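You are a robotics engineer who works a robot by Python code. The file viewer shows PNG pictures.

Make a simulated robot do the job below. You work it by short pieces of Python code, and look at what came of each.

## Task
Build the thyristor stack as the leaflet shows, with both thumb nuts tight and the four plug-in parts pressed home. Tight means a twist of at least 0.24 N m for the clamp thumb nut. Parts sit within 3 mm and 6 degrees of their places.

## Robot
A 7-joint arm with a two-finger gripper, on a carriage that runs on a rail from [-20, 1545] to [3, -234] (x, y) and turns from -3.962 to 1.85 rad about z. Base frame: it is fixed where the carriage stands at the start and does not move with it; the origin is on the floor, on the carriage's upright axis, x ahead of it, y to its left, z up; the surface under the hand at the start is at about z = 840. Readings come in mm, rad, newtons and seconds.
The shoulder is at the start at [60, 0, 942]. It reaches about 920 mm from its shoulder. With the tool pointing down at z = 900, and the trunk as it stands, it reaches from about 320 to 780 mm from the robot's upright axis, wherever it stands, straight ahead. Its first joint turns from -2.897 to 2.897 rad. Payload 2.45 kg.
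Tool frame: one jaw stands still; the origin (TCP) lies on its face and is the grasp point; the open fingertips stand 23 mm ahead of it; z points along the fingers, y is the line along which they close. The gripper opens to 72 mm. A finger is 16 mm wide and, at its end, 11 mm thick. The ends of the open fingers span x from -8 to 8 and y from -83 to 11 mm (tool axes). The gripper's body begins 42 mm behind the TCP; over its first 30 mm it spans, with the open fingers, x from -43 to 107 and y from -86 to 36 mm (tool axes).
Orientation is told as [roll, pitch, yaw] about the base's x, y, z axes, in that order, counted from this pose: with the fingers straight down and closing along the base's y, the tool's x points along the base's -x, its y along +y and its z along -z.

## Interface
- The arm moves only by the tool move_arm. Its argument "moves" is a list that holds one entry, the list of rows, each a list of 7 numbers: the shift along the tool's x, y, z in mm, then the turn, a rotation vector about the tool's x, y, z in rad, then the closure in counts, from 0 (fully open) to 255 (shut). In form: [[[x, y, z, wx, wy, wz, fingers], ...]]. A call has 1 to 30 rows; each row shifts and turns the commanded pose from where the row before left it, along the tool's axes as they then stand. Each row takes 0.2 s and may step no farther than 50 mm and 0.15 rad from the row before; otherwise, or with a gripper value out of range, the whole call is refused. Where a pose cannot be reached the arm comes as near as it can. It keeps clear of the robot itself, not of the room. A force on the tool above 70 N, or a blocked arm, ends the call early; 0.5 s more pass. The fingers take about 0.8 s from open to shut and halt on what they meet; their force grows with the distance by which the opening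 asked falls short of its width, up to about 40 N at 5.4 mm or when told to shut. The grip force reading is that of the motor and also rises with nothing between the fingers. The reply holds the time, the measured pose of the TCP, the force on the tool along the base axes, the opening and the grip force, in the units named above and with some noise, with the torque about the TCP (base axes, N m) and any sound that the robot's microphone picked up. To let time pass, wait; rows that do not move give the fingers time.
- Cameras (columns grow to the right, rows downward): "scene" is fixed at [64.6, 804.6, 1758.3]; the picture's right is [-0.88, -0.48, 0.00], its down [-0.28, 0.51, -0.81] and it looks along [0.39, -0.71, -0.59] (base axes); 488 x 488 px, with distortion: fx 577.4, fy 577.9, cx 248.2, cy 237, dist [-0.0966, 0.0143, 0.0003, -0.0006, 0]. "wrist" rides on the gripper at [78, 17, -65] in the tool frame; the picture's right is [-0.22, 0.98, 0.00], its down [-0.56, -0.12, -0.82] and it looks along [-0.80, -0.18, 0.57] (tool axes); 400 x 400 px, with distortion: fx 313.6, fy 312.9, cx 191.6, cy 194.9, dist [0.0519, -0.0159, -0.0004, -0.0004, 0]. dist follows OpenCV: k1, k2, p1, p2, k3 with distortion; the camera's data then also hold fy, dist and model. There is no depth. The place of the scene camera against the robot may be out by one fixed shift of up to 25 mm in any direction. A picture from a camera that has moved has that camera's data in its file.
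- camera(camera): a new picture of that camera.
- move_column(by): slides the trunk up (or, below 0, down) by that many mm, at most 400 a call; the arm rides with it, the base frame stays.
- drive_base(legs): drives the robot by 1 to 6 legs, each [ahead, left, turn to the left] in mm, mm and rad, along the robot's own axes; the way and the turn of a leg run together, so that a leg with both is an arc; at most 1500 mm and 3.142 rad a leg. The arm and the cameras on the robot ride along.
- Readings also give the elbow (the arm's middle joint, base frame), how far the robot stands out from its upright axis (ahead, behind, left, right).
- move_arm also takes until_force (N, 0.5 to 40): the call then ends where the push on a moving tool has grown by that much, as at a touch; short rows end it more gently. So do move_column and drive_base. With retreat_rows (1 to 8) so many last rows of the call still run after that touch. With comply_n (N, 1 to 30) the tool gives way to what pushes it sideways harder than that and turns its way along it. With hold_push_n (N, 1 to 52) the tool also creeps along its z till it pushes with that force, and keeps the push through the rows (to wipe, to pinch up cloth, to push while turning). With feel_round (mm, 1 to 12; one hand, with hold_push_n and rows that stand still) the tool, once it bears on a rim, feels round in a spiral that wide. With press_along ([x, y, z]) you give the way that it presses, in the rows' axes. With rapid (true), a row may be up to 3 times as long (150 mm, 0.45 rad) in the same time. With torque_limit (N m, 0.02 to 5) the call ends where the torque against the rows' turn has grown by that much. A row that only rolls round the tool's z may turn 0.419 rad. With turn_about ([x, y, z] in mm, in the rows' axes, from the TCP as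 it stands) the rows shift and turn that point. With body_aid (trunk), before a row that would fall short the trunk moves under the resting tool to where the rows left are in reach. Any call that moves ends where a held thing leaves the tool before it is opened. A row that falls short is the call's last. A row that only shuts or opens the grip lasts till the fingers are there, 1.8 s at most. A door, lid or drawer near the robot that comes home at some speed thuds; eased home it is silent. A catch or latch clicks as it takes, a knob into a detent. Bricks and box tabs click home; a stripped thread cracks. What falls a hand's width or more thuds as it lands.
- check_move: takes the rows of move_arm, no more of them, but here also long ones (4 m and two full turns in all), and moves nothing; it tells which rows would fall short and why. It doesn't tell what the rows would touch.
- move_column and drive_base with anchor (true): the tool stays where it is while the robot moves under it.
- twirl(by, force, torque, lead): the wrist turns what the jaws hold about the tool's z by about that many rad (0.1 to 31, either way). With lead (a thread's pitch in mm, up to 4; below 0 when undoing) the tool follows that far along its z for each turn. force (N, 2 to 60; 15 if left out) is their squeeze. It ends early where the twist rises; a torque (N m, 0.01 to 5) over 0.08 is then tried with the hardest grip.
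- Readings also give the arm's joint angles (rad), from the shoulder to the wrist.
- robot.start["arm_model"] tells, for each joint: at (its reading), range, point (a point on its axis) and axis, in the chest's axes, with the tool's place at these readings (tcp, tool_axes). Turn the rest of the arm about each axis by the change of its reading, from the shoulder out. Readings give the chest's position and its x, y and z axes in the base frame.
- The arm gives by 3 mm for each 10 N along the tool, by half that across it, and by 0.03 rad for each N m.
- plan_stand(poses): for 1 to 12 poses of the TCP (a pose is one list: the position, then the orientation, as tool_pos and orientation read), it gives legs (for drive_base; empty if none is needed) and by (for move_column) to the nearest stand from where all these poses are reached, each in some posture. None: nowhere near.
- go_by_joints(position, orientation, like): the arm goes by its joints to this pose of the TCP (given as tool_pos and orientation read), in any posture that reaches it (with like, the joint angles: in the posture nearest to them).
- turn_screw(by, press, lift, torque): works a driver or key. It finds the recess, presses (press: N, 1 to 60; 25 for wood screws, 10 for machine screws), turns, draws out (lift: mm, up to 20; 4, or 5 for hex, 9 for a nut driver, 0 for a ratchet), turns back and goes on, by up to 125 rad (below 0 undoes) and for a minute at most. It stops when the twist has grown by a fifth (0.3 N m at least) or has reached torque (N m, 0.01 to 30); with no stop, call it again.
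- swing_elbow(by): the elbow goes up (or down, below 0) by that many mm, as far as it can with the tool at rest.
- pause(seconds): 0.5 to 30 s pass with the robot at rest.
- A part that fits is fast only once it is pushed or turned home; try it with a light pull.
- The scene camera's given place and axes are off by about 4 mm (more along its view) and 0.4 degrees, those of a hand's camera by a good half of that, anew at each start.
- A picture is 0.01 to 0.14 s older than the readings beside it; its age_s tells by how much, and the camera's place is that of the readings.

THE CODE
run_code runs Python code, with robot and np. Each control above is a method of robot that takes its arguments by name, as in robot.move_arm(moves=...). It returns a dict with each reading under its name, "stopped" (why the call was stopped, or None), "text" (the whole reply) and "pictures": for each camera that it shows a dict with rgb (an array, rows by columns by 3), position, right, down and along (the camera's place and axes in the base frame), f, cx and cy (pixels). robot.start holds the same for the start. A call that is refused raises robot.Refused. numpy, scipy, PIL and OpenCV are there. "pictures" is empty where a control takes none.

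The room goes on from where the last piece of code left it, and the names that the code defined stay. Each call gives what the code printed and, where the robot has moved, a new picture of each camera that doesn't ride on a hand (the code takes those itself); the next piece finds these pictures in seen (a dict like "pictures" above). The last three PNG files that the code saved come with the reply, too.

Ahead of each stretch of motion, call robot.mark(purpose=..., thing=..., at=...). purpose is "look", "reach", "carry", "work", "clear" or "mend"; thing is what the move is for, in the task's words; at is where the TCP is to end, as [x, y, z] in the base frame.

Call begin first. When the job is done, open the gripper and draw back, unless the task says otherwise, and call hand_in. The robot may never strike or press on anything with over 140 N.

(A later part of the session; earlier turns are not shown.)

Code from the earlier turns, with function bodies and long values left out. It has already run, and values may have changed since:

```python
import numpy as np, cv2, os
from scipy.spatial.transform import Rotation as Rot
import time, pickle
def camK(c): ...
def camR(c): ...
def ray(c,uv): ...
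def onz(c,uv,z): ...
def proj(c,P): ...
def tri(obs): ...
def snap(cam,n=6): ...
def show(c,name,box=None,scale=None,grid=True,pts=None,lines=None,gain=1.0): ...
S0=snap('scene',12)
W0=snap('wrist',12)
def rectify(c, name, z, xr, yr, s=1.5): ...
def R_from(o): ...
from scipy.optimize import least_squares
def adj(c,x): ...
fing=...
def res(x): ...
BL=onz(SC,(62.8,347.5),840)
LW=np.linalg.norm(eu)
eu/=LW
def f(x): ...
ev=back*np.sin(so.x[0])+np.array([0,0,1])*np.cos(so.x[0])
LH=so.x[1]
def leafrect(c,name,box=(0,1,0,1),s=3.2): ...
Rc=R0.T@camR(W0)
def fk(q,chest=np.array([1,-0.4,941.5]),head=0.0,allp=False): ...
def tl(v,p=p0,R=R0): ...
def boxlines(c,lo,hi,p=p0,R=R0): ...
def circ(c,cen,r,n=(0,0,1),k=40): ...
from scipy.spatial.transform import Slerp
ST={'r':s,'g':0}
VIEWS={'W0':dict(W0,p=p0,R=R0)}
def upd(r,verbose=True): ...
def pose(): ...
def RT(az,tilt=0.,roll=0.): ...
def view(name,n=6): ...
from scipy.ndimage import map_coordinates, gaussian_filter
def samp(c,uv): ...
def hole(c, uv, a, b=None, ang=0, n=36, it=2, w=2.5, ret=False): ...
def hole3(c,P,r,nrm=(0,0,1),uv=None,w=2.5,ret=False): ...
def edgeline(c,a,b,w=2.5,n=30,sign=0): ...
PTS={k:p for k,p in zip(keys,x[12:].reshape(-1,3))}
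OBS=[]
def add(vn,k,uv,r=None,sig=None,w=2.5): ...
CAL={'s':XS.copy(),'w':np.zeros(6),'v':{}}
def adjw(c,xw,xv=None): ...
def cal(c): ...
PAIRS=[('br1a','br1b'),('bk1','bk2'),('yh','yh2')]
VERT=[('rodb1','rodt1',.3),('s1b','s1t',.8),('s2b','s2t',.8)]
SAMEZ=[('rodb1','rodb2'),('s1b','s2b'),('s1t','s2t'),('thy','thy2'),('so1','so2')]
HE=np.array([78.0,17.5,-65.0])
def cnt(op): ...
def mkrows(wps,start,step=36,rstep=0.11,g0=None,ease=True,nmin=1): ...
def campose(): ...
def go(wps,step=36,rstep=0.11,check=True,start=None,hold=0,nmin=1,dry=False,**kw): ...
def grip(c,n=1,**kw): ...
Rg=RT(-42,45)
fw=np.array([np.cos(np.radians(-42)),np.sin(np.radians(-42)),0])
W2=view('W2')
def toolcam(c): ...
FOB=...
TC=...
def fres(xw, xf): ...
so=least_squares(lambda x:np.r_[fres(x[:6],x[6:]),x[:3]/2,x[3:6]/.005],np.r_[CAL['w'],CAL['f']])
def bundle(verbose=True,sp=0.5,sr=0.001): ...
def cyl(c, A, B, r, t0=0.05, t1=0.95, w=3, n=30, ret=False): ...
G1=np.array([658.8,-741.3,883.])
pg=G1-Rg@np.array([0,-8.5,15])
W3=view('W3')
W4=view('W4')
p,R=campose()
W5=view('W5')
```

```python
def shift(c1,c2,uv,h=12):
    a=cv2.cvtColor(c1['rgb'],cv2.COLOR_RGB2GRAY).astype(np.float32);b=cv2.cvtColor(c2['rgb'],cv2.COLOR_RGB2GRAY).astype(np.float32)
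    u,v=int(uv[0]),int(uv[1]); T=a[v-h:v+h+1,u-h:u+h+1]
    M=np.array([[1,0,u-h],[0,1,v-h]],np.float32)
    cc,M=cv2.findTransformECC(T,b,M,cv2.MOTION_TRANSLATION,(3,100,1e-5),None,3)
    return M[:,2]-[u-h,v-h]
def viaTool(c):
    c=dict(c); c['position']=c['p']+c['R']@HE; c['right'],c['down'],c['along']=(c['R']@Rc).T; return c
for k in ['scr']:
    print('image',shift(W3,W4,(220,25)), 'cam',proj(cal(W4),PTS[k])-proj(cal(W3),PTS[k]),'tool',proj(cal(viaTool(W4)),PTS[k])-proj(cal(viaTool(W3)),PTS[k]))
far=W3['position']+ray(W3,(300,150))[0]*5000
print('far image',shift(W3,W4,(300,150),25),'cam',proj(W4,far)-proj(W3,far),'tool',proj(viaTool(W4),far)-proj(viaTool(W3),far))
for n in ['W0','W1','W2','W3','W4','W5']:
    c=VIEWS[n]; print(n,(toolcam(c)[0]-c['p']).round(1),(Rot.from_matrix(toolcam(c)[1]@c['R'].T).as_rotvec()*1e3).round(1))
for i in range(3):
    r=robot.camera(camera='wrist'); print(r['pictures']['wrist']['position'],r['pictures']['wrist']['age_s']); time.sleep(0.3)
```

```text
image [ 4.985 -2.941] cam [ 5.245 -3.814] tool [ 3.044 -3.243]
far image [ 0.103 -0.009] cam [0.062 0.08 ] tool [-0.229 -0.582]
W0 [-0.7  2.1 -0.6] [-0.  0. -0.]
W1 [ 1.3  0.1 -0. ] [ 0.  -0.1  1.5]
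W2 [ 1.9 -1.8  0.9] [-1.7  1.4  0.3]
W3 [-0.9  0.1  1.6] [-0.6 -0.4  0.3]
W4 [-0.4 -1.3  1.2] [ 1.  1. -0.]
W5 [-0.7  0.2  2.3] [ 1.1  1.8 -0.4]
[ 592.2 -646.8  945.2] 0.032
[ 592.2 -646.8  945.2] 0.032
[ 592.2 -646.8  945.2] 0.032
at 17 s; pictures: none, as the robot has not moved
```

```python
def intool(c,P): 
    p,R=toolcam(VIEWS[c] if isinstance(c,str) else c); return (np.array(P)-p)@R
def fitcirc(c,P0,r,nrm,arc,w=3,n=24,free=(0,1),fixr=True,verbose=True):
    # fit a 3D circle (partial arc, angles rel. to direction toward camera) to edges
    nrm=np.array(nrm,float); P=np.array(P0,float)
    e1=c['position']-P; e1-=nrm*(e1@nrm); e1/=np.linalg.norm(e1); e2=np.cross(nrm,e1); Bs=np.array([e1,e2,nrm])
    t=np.radians(np.concatenate([np.linspace(a,b,n) for a,b in np.array(arc).reshape(-1,2)]))[:,None]
    def curve(P,r,t): return proj(c,P+r*(np.cos(t)*e1+np.sin(t)*e2))
    for it in range(3):
        E=curve(P,r,t); D=curve(P,r,t+1e-3)-E; N=np.c_[-D[:,1],D[:,0]]; N/=np.linalg.norm(N,axis=1,keepdims=True)
        ww=w if it==0 else min(w,2)
        ss=np.arange(-ww,ww+.01,.1); S=samp(c,E[:,None]+ss[None,:,None]*N[:,None])
        G=gaussian_filter(np.linalg.norm(np.gradient(S,axis=1),axis=2),(0,3)); pts=E+ss[G.argmax(1)][:,None]*N
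        f=lambda x:((curve(P+x[:-1]@Bs[list(free)],r+(0 if fixr else x[-1]),t)-pts)*N).sum(1)
        so=least_squares(f,np.zeros(len(free)+1),loss='soft_l1',f_scale=.2); P=P+so.x[:-1]@Bs[list(free)]
        if not fixr: r+=so.x[-1]
    if verbose: print('   circle',P.round(2),'r',round(r,2),'res',np.median(np.abs(so.fun)).round(2))
    return P,pts
c4=cal(W4)
N,m,xx,_=cyl(c4,PTS['s1b'],PTS['s1t'],7.2,0.02,0.15,ret=True)
B4=PTS['s1b']+N*xx[0]
B4b,pts=fitcirc(c4,B4,7.2,(0,0,1),(-70,70),free=(0,1))
print(intool(W4,B4),intool(W4,B4b), 'img shift',shift(W4,W5,(140,34),8),shift(W4,W5,(172,32),8))
TIP=intool(W4,B4); UP=toolcam(W4)[1].T@np.array([0,0,1.]); print(TIP,UP)
RL=np.array([503.3,-257.5,1044.]); RR_=np.array([504.7,-357.2,1044.])
Rp=RT(0,45)
def upright(R,up): 
    a=R@up; v=np.cross(a,[0,0,1.]); return Rot.from_rotvec(v*np.arcsin(np.linalg.norm(v))/max(np.linalg.norm(v),1e-9)).as_matrix()@R
Rp=upright(Rp,UP)
hov=RL+[0,0,7]-Rp@TIP; print(hov)
robot.mark(purpose='carry',thing='insulating sleeve 1',at=list(hov-[0,0,190]))
go([((620,-640,1050),RT(-35,45)),((520,-380,1125),RT(-12,45)),(hov+[0,-12,18],Rp),(hov,Rp)],start=campose())
W6=view('W6'); show(W6,'a.png',(0,0,260,130),pts=proj(cal(W6),[RL,RR_]))
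S1=snap('scene',10); show(S1,'b.png',(285,120,345,210),pts=proj(cal(S1),[RL,RR_]))
```

```text
lateral dir [0.81 0.59 0.  ] offset at A -0.6 at B -0.84 median -0.62 dia 14.87 rms 0.06
   circle [ 659.03 -742.41  846.79] r 7.2 res 0.46
[26.155 -6.724 39.411] [25.469 -7.55  40.087] img shift [1.738 0.327] [1.118 1.889]
[26.155 -6.724 39.411] [-0.706  0.006 -0.708]
[ 494.01  -251.042 1097.417]
t 20.6 pos [492.6, -251.4, 1096.0] ori [0.009, -0.784, -0.006] F [-0.1, -1.4, -0.4] T [0.0, 0.01, 0.01] open 13.7 gf 30.6 stop None
   q [-0.176, 0.236, 0.386, 2.442, 0.401, -0.37, -0.222] elbow [184.1, -285.9, 1493.0]
   extra {"joints allow a turn about the tool's z of": [4.014, -6.283]}
   rows 17 cam-pose [ 493.3 -252.9 1096.1] err [-0.7 -1.8 -1.3] [-0.6  2.8 -0.4]
  he [ 77.16  16.08 -64.8 ] [ 0.003 -0.001 -0.002]
at 21 s; pictures: scene, a.png, b.png
```

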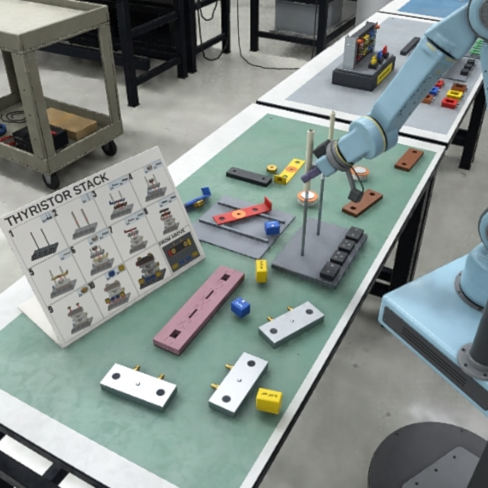

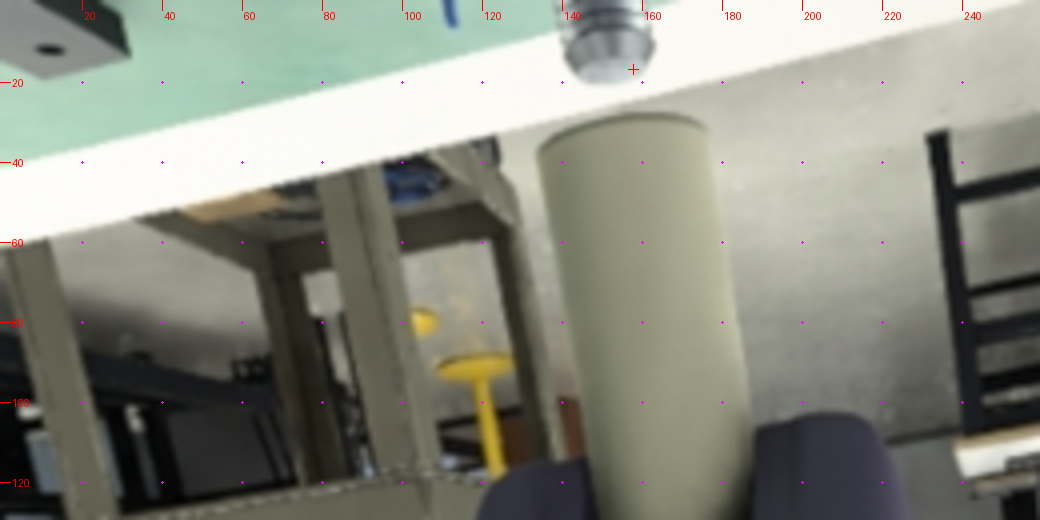

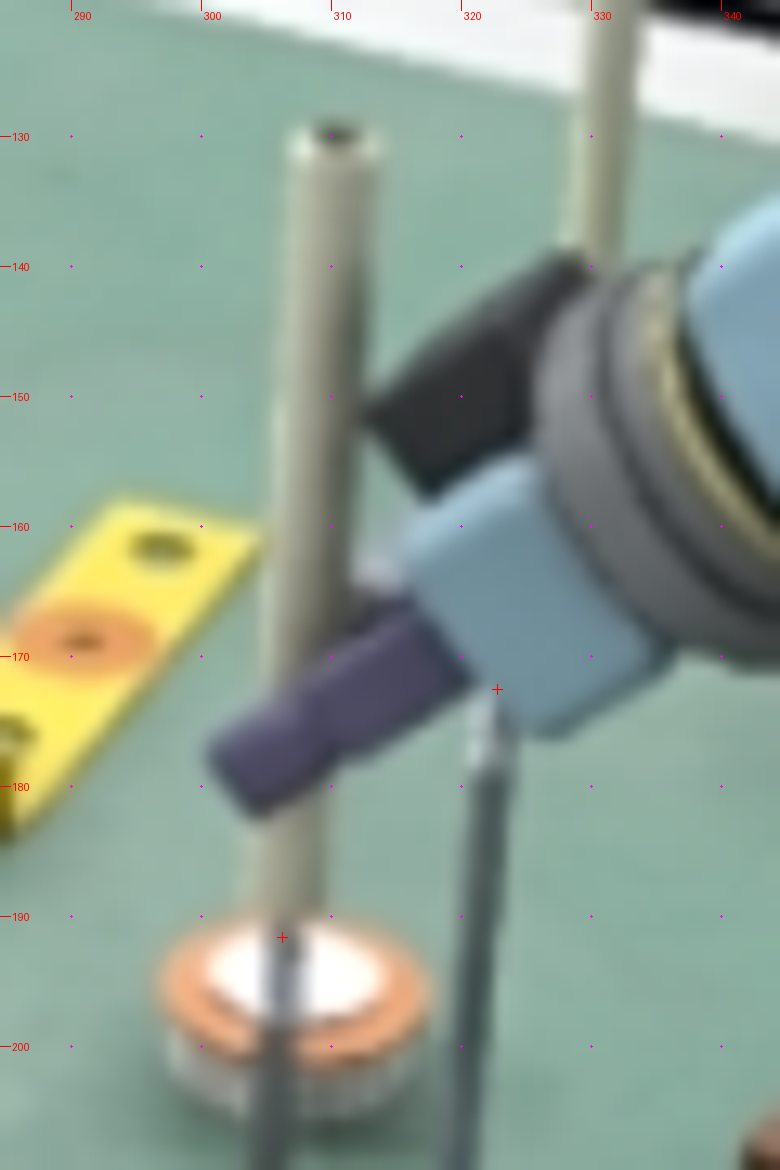

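```python
p,R=toolcam(W6); tip=p+R@TIP; up=R@UP; print('tip',tip,up)
cs=cal(S1); c6=cal(W6)
print('scene sleeve'); cyl(cs,tip,tip+147*up,7.2,0.03,0.18,w=2); cyl(cs,tip,tip+147*up,7.2,0.7,0.95,w=2)
print('scene rod L'); cyl(cs,RL-[0,0,184],RL,4,0.05,0.8,w=1.5)
print('scene rod R'); cyl(cs,RR_-[0,0,184],RR_,4,0.05,0.8,w=1.5)
print('wrist sleeve'); cyl(c6,tip,tip+147*up,7.2,0.02,0.15)
show(W6,'a.png',(120,0,190,50),scale=14,pts=proj(c6,[tip,RL]))
print(onz(c6,(151.5,17),1044.0), tri([(c6,(151.5,17)),(cs,(306.5,191.8))]))
```

```text
tip [ 502.507 -259.383 1049.701] [0.003 0.001 1.   ]
scene sleeve
   lateral dir [ 0.92  0.38 -0.  ] offset at A -1.65 at B 31.14 median 0.4 dia 11.44 rms 0.38
   lateral dir [ 0.92  0.38 -0.  ] offset at A -13.07 at B 2.32 median -1.09 dia 10.92 rms 0.48
scene rod L
   lateral dir [ 0.92  0.38 -0.  ] offset at A 0.18 at B -0.46 median -0.11 dia 7.29 rms 0.16
scene rod R
   lateral dir [ 0.94  0.35 -0.  ] offset at A -0.13 at B -0.92 median -0.49 dia 7.01 rms 0.22
wrist sleeve
   lateral dir [ 0.21  0.98 -0.  ] offset at A -0.07 at B 0.69 median -0.04 dia 14.6 rms 0.09
[ 502.302 -259.442 1044.   ] (array([ 503.506, -259.461, 1043.003]), [array([ 0.4, -1.9]), array([ 0. , -0.2])])
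at 21 s; pictures: a.png
```

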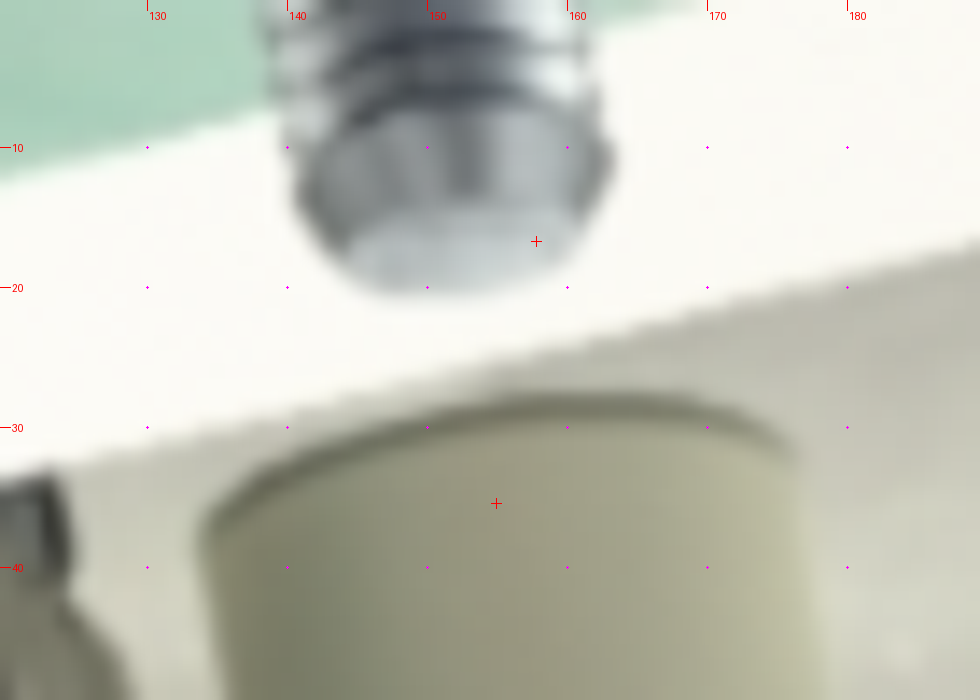

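```python
VIEWS['W6']=W6
add('W6','rodt2',(152.2,17.2)); add('S0','rodt2',(306.5,191.9),sig=0.7)
p,R=campose()
r=go([(p+[0.3,0,-22],R)],start=(p,R),step=5,until_force=5)
W7=view('W7'); show(W7,'a.png',(60,0,260,130),scale=4)
```

```text
t 22.1 pos [493.4, -252.3, 1073.2] ori [0.009, -0.784, -0.008] F [-0.7, 1.9, -0.6] T [0.03, 0.02, -0.05] open 13.7 gf 30.0 stop None
   q [-0.178, 0.302, 0.389, 2.466, 0.408, -0.473, -0.183] elbow [207.0, -293.0, 1484.5]
   extra {"joints allow a turn about the tool's z of": [4.014, -6.283]}
   rows 6 cam-pose [ 493.1 -252.4 1072.4] err [-0.5  0.5 -1.8] [ 2.2 -1.6  0.6]
  he [ 78.68  17.27 -64.75] [0.002 0.001 0.001]
at 22 s; pictures: scene, a.png
```

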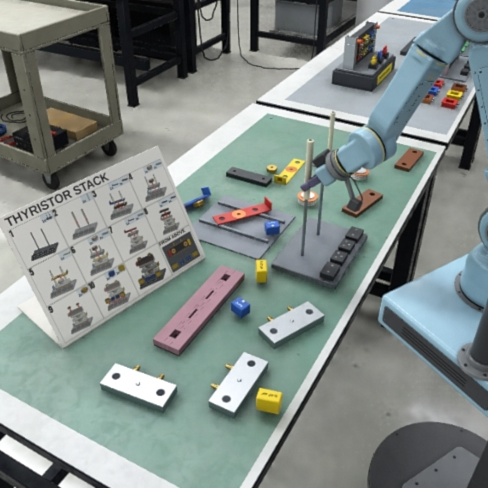

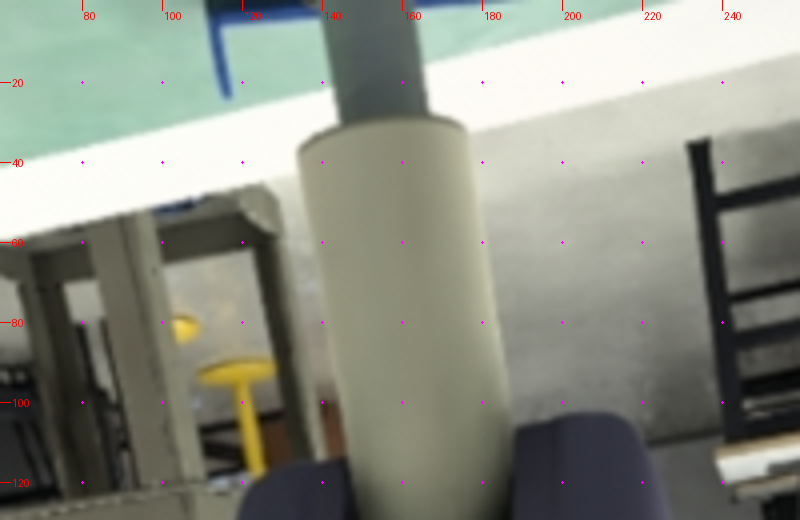

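```python
p,R=campose()
r=go([(p+[0.3,-0.2,-154],R)],start=(p,R),step=22)
W8=view('W8'); show(W8,'a.png')
p,R=campose()
r=go([(p+[0,0,-20],R)],start=(p,R),step=4,until_force=4)
print('tip',campose()[0]+campose()[1]@TIP)
```

```text
t 24.3 pos [493.6, -251.0, 919.9] ori [0.002, -0.787, 0.003] F [-2.1, 4.6, 0.0] T [-0.18, -0.01, 0.03] open 13.7 gf 30.1 stop None
   q [-0.218, 0.796, 0.353, 2.492, 0.48, -1.075, -0.026] elbow [361.6, -335.6, 1366.1]
   extra {"joints allow a turn about the tool's z of": [4.189, -5.76]}
   rows 9 cam-pose [ 494.2 -252.3  921.1] err [0.7 0.3 2.8] [-7.5 -2.3  3.9]
  he [ 76.58  16.23 -65.61] [ 0.002 -0.    -0.002]
t 26.0 pos [492.2, -252.2, 904.6] ori [0.002, -0.787, 0.001] F [-2.1, 4.0, 1.2] T [-0.07, -0.06, 0.02] open 13.7 gf 30.3 stop stopped in row 6: the force on the tool changed by as much as was asked; the commanded pose now lies on the row's line, as far along as the tool got
   q [-0.223, 0.845, 0.344, 2.484, 0.483, -1.124, -0.01] elbow [374.3, -336.3, 1349.0]
   extra {"joints allow a turn about the tool's z of": [4.189, -5.585], 'stopped in row 6': "the force on the tool changed by as much as was asked; the commanded pose now lies on the row's line, as far along as the tool got"}
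   rows 6 cam-pose [ 493.5 -252.8  905.4] err [-0.7 -0.5  4.3] [ 1. -1. -0.]
tip [ 502.898 -259.461  859.055]
at 26 s; pictures: scene, a.png
```

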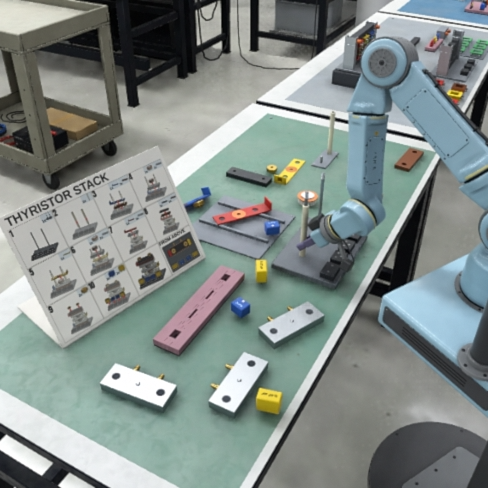

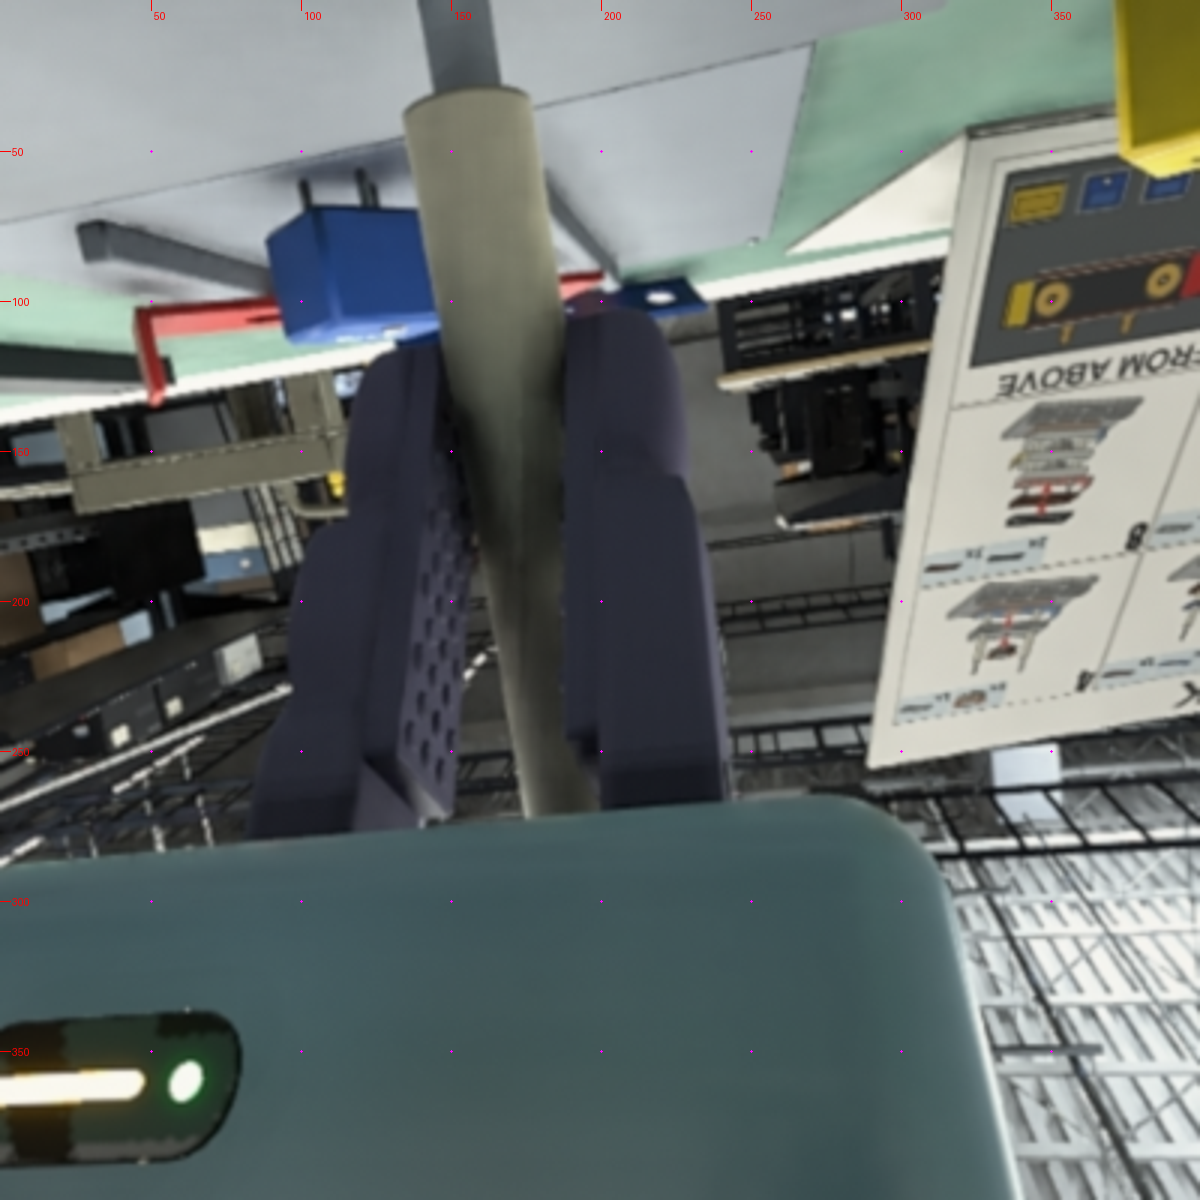

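```python
W9=view('W9',20)
_=leafrect(cal(W9),'a.png',box=(0.6,1.0,0,1),s=4.5)
_=leafrect(cal(W8),'b.png',box=(0.7,1.0,0.55,.95),s=8)
show(W9,'c.png',(60,0,260,130),scale=5,pts=proj(cal(W9),[PTS['gd'],PTS['rodb2']]))
```

```text
he [ 76.46  16.73 -64.78] [ 0.001  0.002 -0.001]
at 26 s; pictures: a.png, b.png, c.png
```

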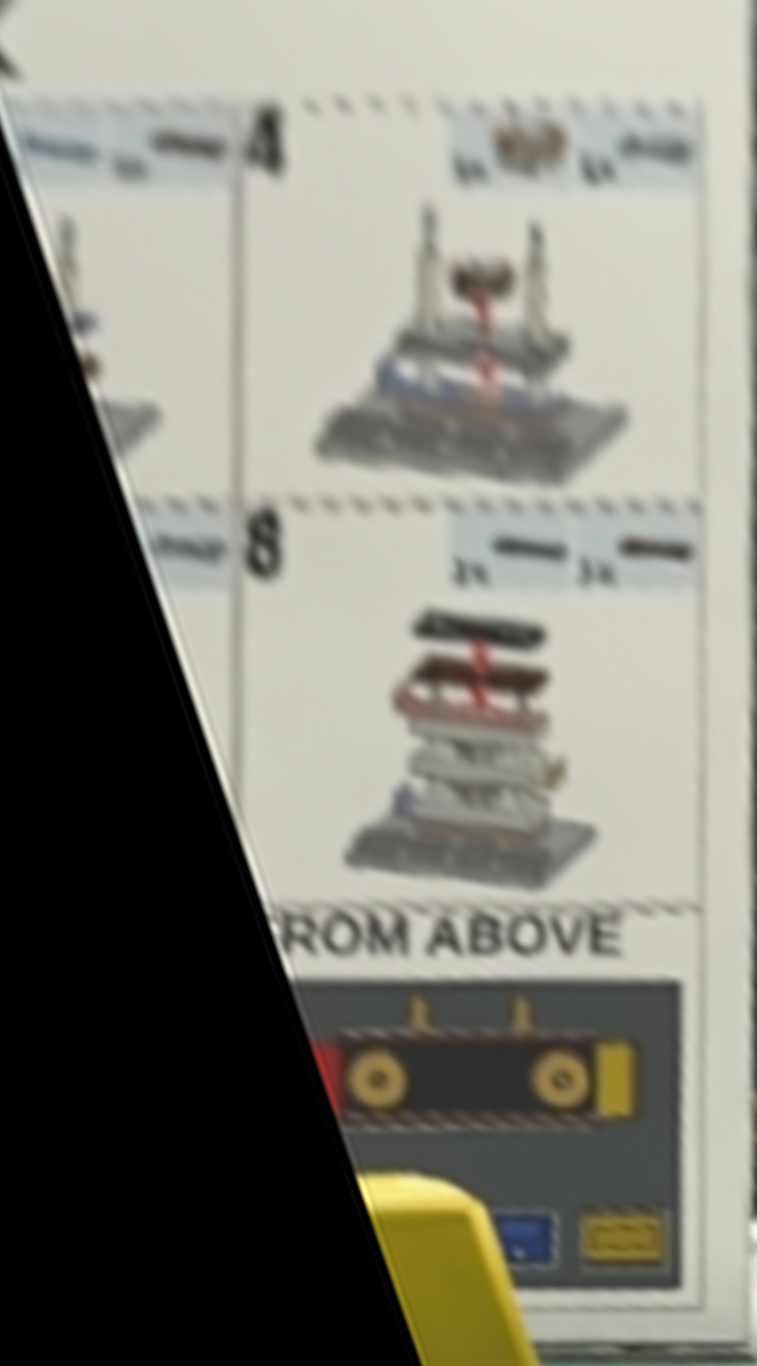

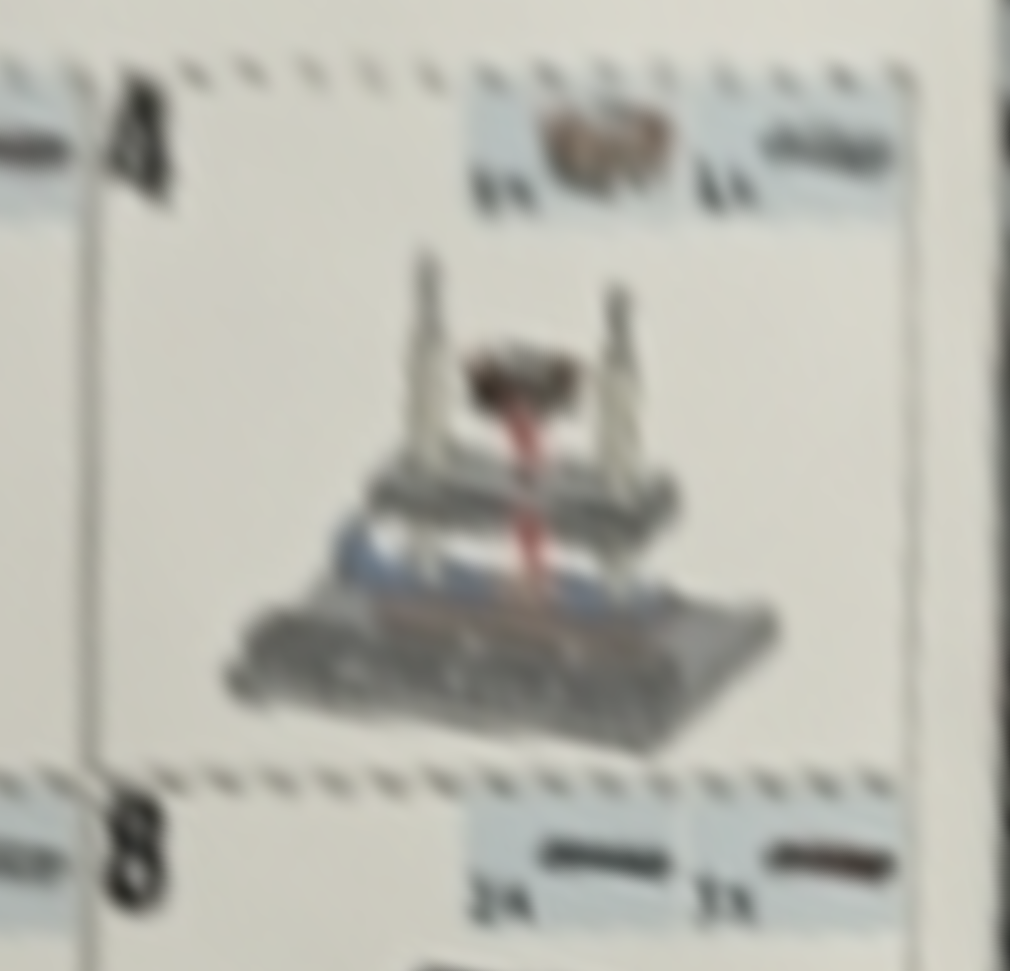

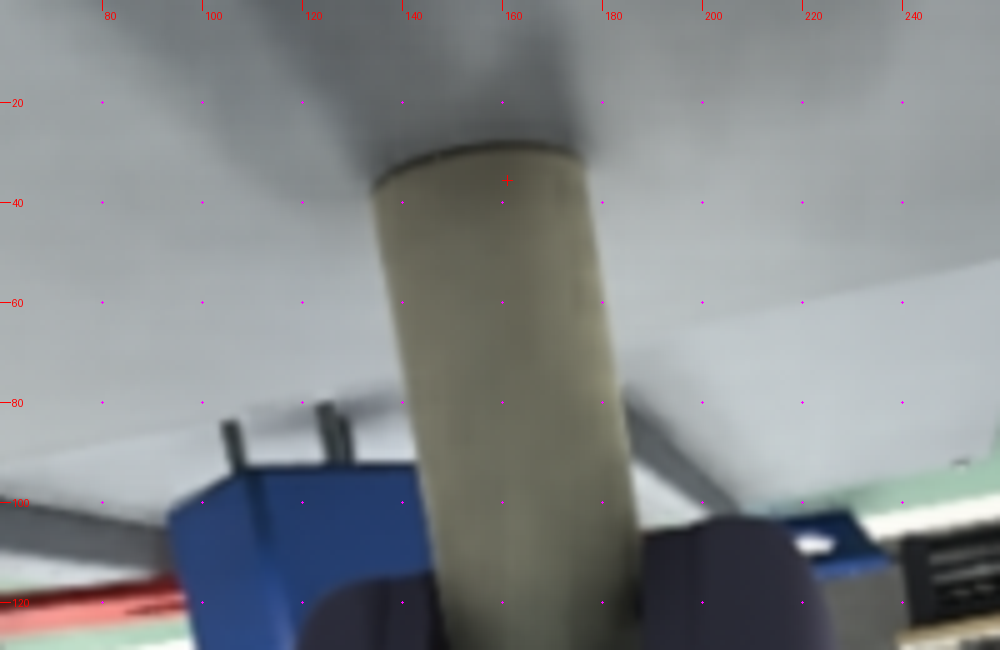

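```python
def sd_box(q,lo,hi):
    lo=np.array(lo,float);hi=np.array(hi,float); d=np.maximum(lo-q,q-hi)
    return np.linalg.norm(np.maximum(d,0),axis=1)+np.minimum(d.max(1),0)
def sd_cap(q,a,b,r):
    a=np.array(a,float);b=np.array(b,float); t=np.clip((q-a)@(b-a)/max((b-a)@(b-a),1e-9),0,1)
    return np.linalg.norm(q-a-t[:,None]*(b-a),axis=1)-r
def sd_cylz(q,r,z0,z1):
    d=np.c_[np.hypot(q[:,0],q[:,1])-r,np.maximum(z0-q[:,2],q[:,2]-z1)]
    return np.linalg.norm(np.maximum(d,0),axis=1)+np.minimum(d.max(1),0)
BB={'lo':(-43,-18,-95),'hi':(-18,18,-45)}
def handsd(q,op):
    qc=(q-HE)@Rc
    return {'fix':np.minimum(sd_box(q,(-8,0,0),(8,11,23)),sd_box(q,(-8,0,-42),(8,14,0))),'mov':np.minimum(sd_box(q,(-8,-op-11,0),(8,-op,23)),sd_box(q,(-8,-op-14,-42),(8,-op,0))),
     'body':sd_box(q,(-19,-86,-75),(19,30,-42)),'flange':sd_cylz(q,37,-150,-72),'wrist':sd_cap(q,(0,0,-170),(0,0,-190),52),
     'box':sd_box(q,BB['lo'],BB['hi']),'brk':sd_cap(q,(30,7,-87),(85,19,-77),11),'cam':sd_box(qc,(-14,-13,-28),(14,13,2))}
def cylpts(c,r,z0,z1,dz=4):
    t=np.linspace(0,2*np.pi,max(8,int(r*1.5)),endpoint=False); zs=np.linspace(z0,z1,max(2,int((z1-z0)/dz)))
    P=[np.c_[c[0]+r*np.cos(t),c[1]+r*np.sin(t),np.full(len(t),z)] for z in zs]
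    P+=[np.c_[c[0]+k*np.cos(t),c[1]+k*np.sin(t),np.full(len(t),z1)] for k in np.arange(0,r,6)]
    return np.vstack(P)
def boxpts(c,L,W,z0,z1,ang,d=5):
    u=np.linspace(-L/2,L/2,max(2,int(L/d)));v=np.linspace(-W/2,W/2,max(2,int(W/d)));w=np.linspace(z0,z1,max(2,int((z1-z0)/d)))
    U,V,Z=[a.ravel() for a in np.meshgrid(u,v,w)]
    m=(np.abs(U)>L/2-.01)|(np.abs(V)>W/2-.01)|(Z>z1-.01); U,V,Z=U[m],V[m],Z[m]
    a=np.radians(ang); return np.c_[c[0]+U*np.cos(a)-V*np.sin(a),c[1]+U*np.sin(a)+V*np.cos(a),Z]
uu,vv=np.meshgrid(np.linspace(0,LW,50),np.linspace(0,LH,40))
OB={'rodL':np.vstack([cylpts((502.7,-259.3),4,859,1044),cylpts((502.7,-259.3),7.3,859,1007)]),'rodR':cylpts((504,-359),4,859,1044),
 'base':boxpts((481,-309),176,230,842,859,0,8),'sockets':boxpts((418,-309),36,215,859,877,0),
 'thy1':cylpts((604.5,-512.4),29,842,867),'thy2':cylpts((524.8,-724.6),29,842,867),'br1':boxpts((461,-579),150,52,842,854,77),
 'sl2':cylpts((660,-811),7.3,847,995),'stand':boxpts((660,-776),46,120,842,847,0),'gate1':cylpts((610,-320),22,846,884),
 'rack':boxpts((718,-320),230,215,842,857,0,10),'red':boxpts((728,-346),165,40,857,862,55),'redtab':boxpts((683,-410),4,40,857,892,55),
 'leaf':BL+uu.ravel()[:,None]*eu+vv.ravel()[:,None]*ev,'cap1':cylpts((560,-150),24,842,890),'yellow':boxpts((726,-652),165,40,842,846,93),'yeltab':boxpts((721,-571),4,40,842,876,93),
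 'black':boxpts((816,-546),140,40,842,857,0),'nut1':cylpts((775,-620),16,842,858)}
def clear(wps,start=None,skip=(),step=36,rstep=.11,show_below=25):
    if start is None: start=campose()
    rows,poses=mkrows(wps,start,step,rstep); gs=[ST['g']]+[r[6] for r in rows]; poses=[start]+poses
    out={}
    for i in range(len(poses)-1):
        sl=Slerp([0,1],Rot.from_matrix(np.array([poses[i][1],poses[i+1][1]])))
        for t in (.25,.5,.75,1):
            p=poses[i][0]*(1-t)+poses[i+1][0]*t; R=sl(t).as_matrix(); op=72*(1-(gs[i]*(1-t)+gs[i+1]*t)/255)
            for k,P in OB.items():
                if k in skip: continue
                Q=P[np.linalg.norm(P-p,axis=1)<280]
                if len(Q)==0: continue
                for part,d in handsd((Q-p)@R,op).items():
                    m=d.min()
                    if m<show_below and m<out.get((k,part),(1e9,))[0]: out[(k,part)]=(round(float(m),1),i+t)
    print('  clearances',sorted([(v,k) for k,v in out.items()])[:8],'rows',len(rows))
p,R=campose()
Rg=RT(-48,45); fw=np.array([np.cos(np.radians(-48)),np.sin(np.radians(-48)),0])
G2=np.array([660.1,-811.4,883.]); pg=G2-Rg@np.array([0,-10.5,15])
wps=[(p+[-28,5,22],RT(0,41),cnt(30)),((445,-320,985),RT(-12,36),cnt(30)),((510,-570,985),RT(-35,42),cnt(32)),(pg-50*fw+Rg[:,1]*2+[0,0,20],Rg,cnt(32)),(pg,Rg,cnt(30))]
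ST['g']=cnt(28)
clear(wps); go(wps,start=(p,R),dry=True); ST['g']=cnt(9.5)
```

```text
clearances [((0.6, 0.25), ('rodL', 'fix')), ((3.0, 20), ('sl2', 'fix')), ((4.9, 20), ('sl2', 'box')), ((6.9, 0.25), ('rodL', 'box')), ((11.3, 1), ('rodL', 'mov')), ((12.4, 20), ('sl2', 'mov')), ((12.8, 0.25), ('sockets', 'cam')), ((19.4, 20), ('sl2', 'body'))] rows 20
20 would fall short: row 2, 3 (row 2: joint 4 at its end (1 is at the shoulder); short by 5.0 mm and 0.0 rad; another posture of the arm reaches the last pose; with body_aid the robot looks for a place from which the rows are in reach)
at 26 s; pictures: scene
```

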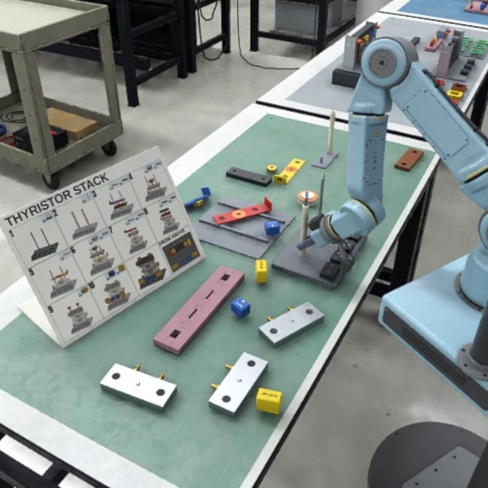

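```python
wps=[(p+[-26,4,14],RT(0,35),cnt(30)),((455,-320,975),RT(-12,27),cnt(30)),((510,-570,985),RT(-35,40),cnt(32)),(pg-50*fw+Rg[:,1]*2+[0,0,20],Rg,cnt(32)),(pg,Rg,cnt(30))]
ST['g']=cnt(28)
clear(wps); t=robot.check_move(moves=[mkrows(wps,(p,R))[0]])['text']; print(t)
if 'every row' in t:
    robot.mark(purpose='clear',thing='insulating sleeve 1',at=list(wps[0][0]))
    grip(cnt(28))
    robot.mark(purpose='reach',thing='insulating sleeve 2',at=list(pg))
    go(wps,start=campose())
    W10=view('W10'); show(W10,'a.png',(60,0,300,300),pts=proj(cal(W10),[PTS[k] for k in ['s2b','scr2']]))
    N,m,xx,_=cyl(cal(W10),PTS['s2b'],PTS['s2t'],7.2,0.02,0.15,w=5,ret=True); print(intool(W10,PTS['s2b']+N*m+[0,0,36]))
```

```text
clearances [((0.2, 0.25), ('rodL', 'fix')), ((3.0, 21), ('sl2', 'fix')), ((4.9, 21), ('sl2', 'box')), ((5.2, 0.25), ('rodL', 'box')), ((10.5, 0.25), ('sockets', 'cam')), ((12.4, 1.25), ('rodL', 'mov')), ((12.4, 21), ('sl2', 'mov')), ((19.4, 21), ('sl2', 'body'))] rows 21
every row is in reach
t 26.6 pos [494.5, -251.7, 904.5] ori [0.002, -0.787, 0.003] F [-1.2, 3.6, 1.0] T [0.01, 0.02, 0.02] open 27.8 gf 0.1 stop None
   q [-0.223, 0.846, 0.344, 2.48, 0.48, -1.121, -0.012] elbow [374.3, -336.3, 1349.0]
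   extra {'mean force': [-1.19, 3.44, 1.11], "joints allow a turn about the tool's z of": [4.189, -5.585]}
t 31.5 pos [657.5, -797.8, 892.2] ori [-0.001, -0.779, -0.841] F [0.0, 0.4, 0.0] T [0.05, 0.0, 0.03] open 29.8 gf 0.1 stop None
   q [0.101, 1.297, -0.272, 0.932, 0.394, 0.197, -0.187] elbow [382.1, -491.7, 1181.2]
   extra {"joints allow a turn about the tool's z of": [3.84, -4.014]}
   rows 21 cam-pose [ 657.1 -797.5  893.1] err [-3.7 -1.  -0.5] [ 4.5  4.  -3. ]
  he [ 77.76  17.36 -65.97] [-0.     0.001  0.001]
   lateral dir [0.87 0.5  0.  ] offset at A -1.09 at B -0.58 median -1.06 dia 14.74 rms 0.06
[-1.447 -7.734 15.866]
at 32 s; pictures: scene, a.png
```

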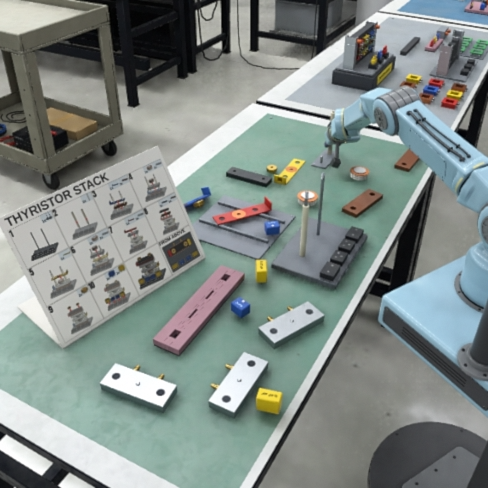

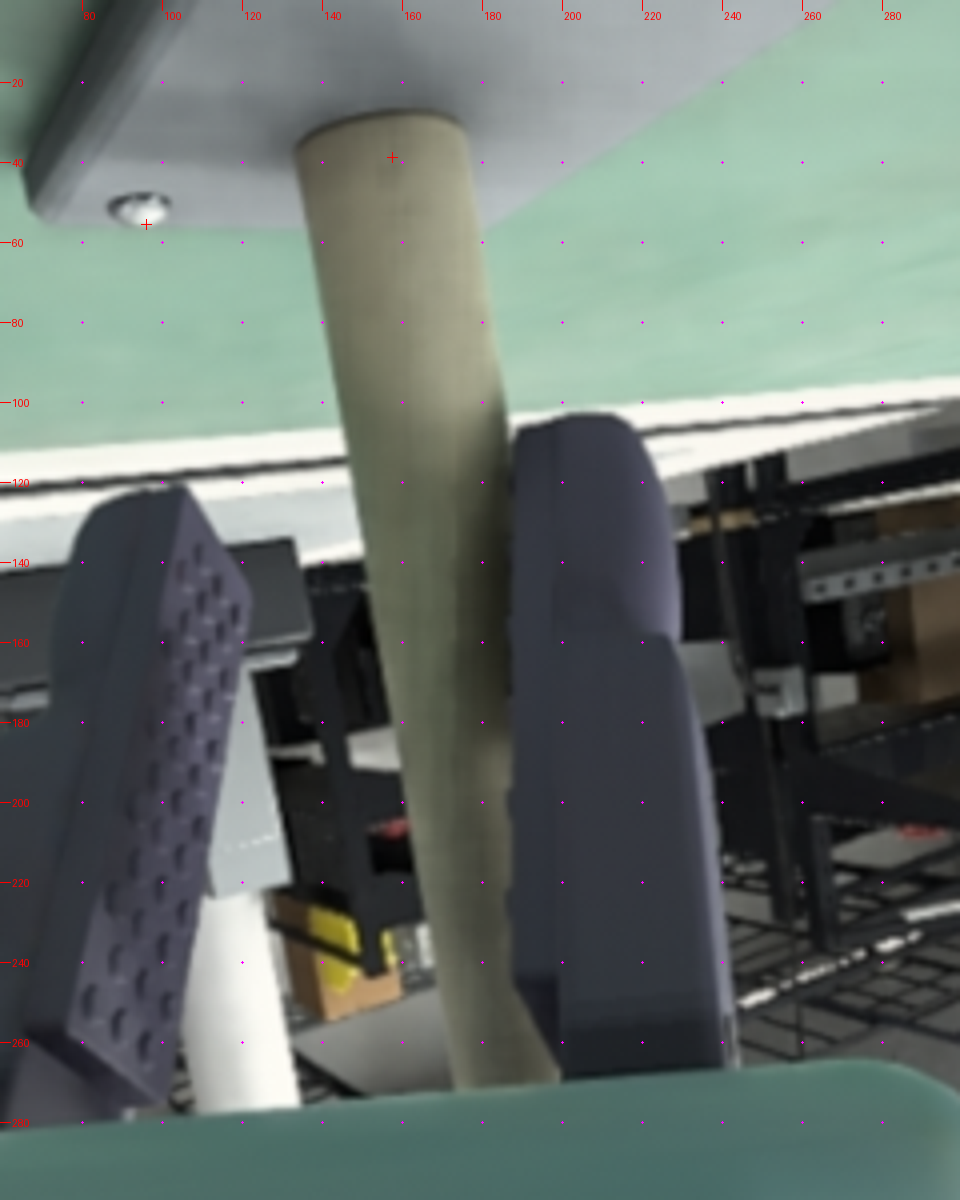

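```python
add('W10','s2b',(154.5,34.8),sig=.7);add('W10','scr2',(94.4,52),sig=.7)
grip(cnt(9.5))
W11=view('W11')
p,R=toolcam(W11); UP=R.T@np.array([0,0,1.])
print('shift vs sleeve 1',shift(W5,W11,(140,34),8),shift(W5,W11,(172,32),8))
del OB['sl2']
Rp=upright(RT(-8,45),UP)
RR_=np.array([504.0,-359.0,1044.])
hov=RR_+[0,0,8]-Rp@TIP; print(hov)
robot.mark(purpose='carry',thing='insulating sleeve 2',at=list(hov-[0,0,192]))
wps=[(p+[0,0,25],R),(p+[0,0,62],R),((600,-650,1060),RT(-35,45)),(hov+[10,-45,22],RT(-12,45)),(hov,Rp)]
clear(wps)
go(wps,start=(p,R),step=32)
W12=view('W12'); show(W12,'a.png',(110,0,200,60),scale=12,pts=proj(cal(W12),[RR_,toolcam(W12)[0]+toolcam(W12)[1]@TIP]))
S2=snap('scene',10); show(S2,'b.png',(300,100,375,200),pts=proj(cal(S2),[RL,RR_]))
```

```text
t 32.4 pos [657.3, -797.9, 892.3] ori [-0.001, -0.779, -0.841] F [0.2, 0.7, -0.5] T [-0.02, -0.01, -0.01] open 13.8 gf 30.7 stop None
   q [0.101, 1.297, -0.272, 0.932, 0.394, 0.197, -0.187] elbow [378.8, -495.5, 1179.6]
   extra {'mean force': [0.2, 0.01, 0.41], "joints allow a turn about the tool's z of": [3.84, -4.014]}
  he [ 77.72  17.44 -65.93] [-0.     0.001  0.001]
shift vs sleeve 1 [-3.258 -2.197] [-1.977 -3.043]
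[ 495.926 -351.07  1098.416]
  clearances [] rows 18
t 36.8 pos [497.7, -351.4, 1096.4] ori [0.003, -0.784, -0.138] F [-0.4, -0.9, -0.6] T [-0.03, 0.0, 0.01] open 13.8 gf 30.3 stop None
   q [0.227, 0.284, 0.564, 2.4, 0.347, -0.342, -0.3] elbow [179.2, -337.1, 1486.9]
   extra {"joints allow a turn about the tool's z of": [4.189, -6.109]}
   rows 20 cam-pose [ 497.  -351.  1096.3] err [ 1.1  0.1 -2.1] [-0.9 -5.9  2.9]
  he [ 78.72  17.85 -65.31] [-0.002 -0.    -0.002]
at 37 s; pictures: scene, a.png, b.png
```

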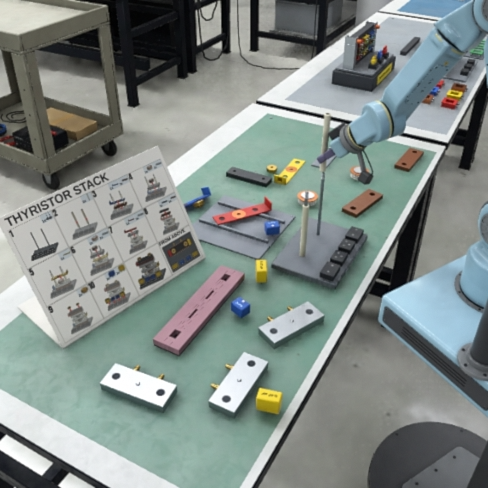

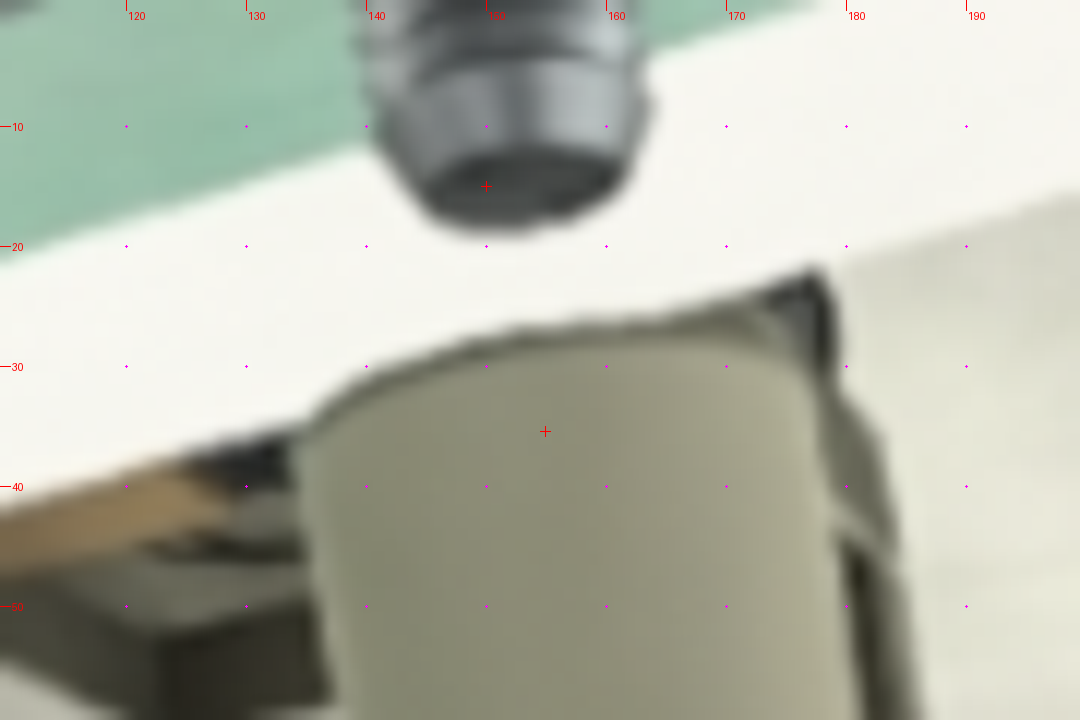

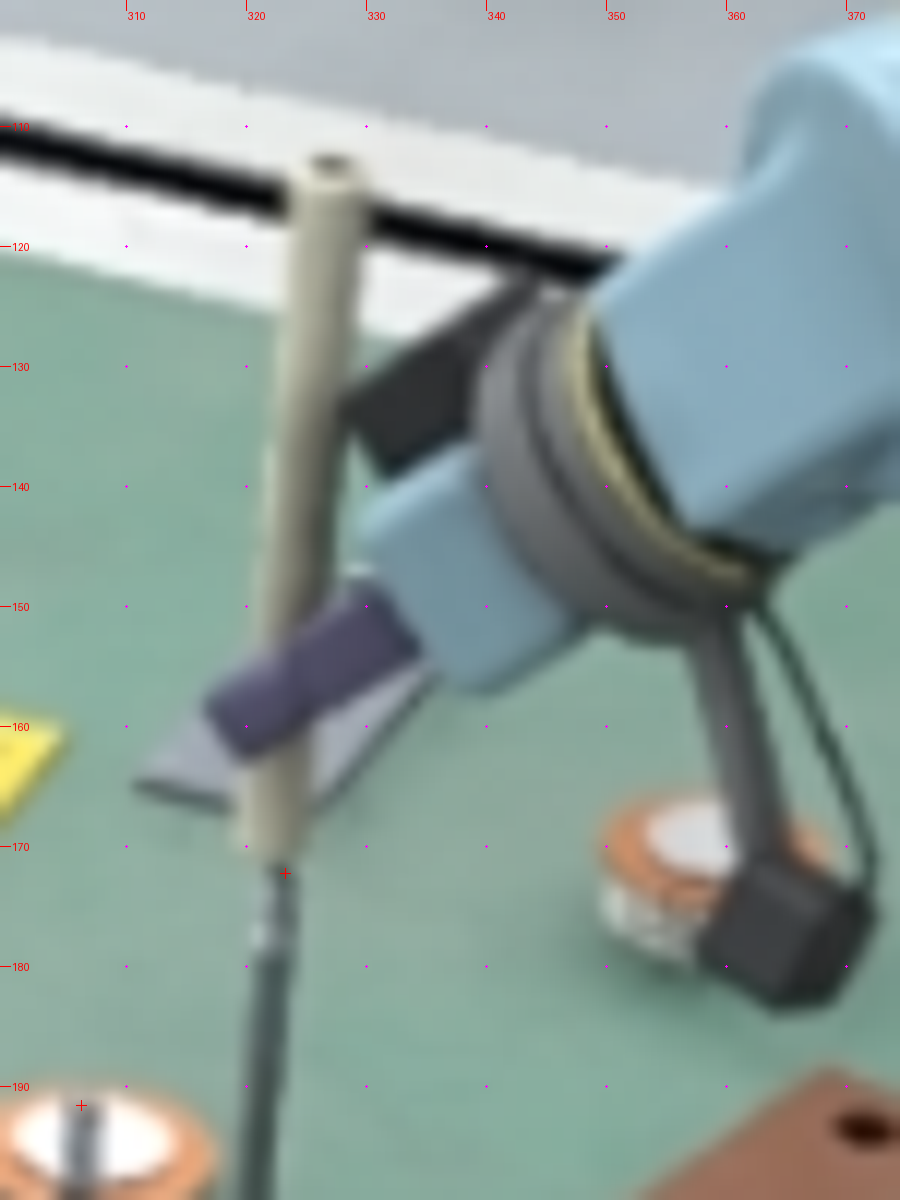

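```python
add('W12','rodt1',(152.7,15.1))
p,R=campose()
r=go([(p+[-1,0.3,-3],Rp),(p+[-1,0.3,-22],Rp)],start=(p,R),step=5,until_force=5)
if not r['stopped']:
    pc,Rc_=ST['cmd']
    r=go([(pc+[0,0,-156],Rc_)],start=(pc,Rc_),step=22)
    W13=view('W13'); show(W13,'a.png')
    pc,Rc_=ST['cmd']
    r=go([(pc+[0,0,-20],Rc_)],start=(pc,Rc_),step=4,until_force=4)
    print('tip',campose()[0]+campose()[1]@TIP)
W14=view('W14'); show(W14,'b.png',(60,0,260,130),scale=4)
```

```text
t 38.0 pos [496.8, -352.2, 1090.3] ori [-0.006, -0.776, -0.141] F [-0.4, 0.2, -0.2] T [-0.03, 0.01, -0.04] open 13.8 gf 29.8 stop stopped in row 4: the force on the tool changed by as much as was asked; the commanded pose now lies on the row's line, as far along as the tool got
   q [0.199, 0.29, 0.538, 2.405, 0.374, -0.354, -0.312] elbow [182.5, -340.0, 1486.3]
   extra {"joints allow a turn about the tool's z of": [4.189, -6.109], 'stopped in row 4': "the force on the tool changed by as much as was asked; the commanded pose now lies on the row's line, as far along as the tool got"}
   rows 6 cam-pose [ 497.  -351.7 1091.3] err [ 1. -1. 17.] [-5.4  4.5 -5.5]
  he [ 77.19  18.   -65.63] [-0.     0.    -0.002]
at 38 s; pictures: scene, b.png
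```

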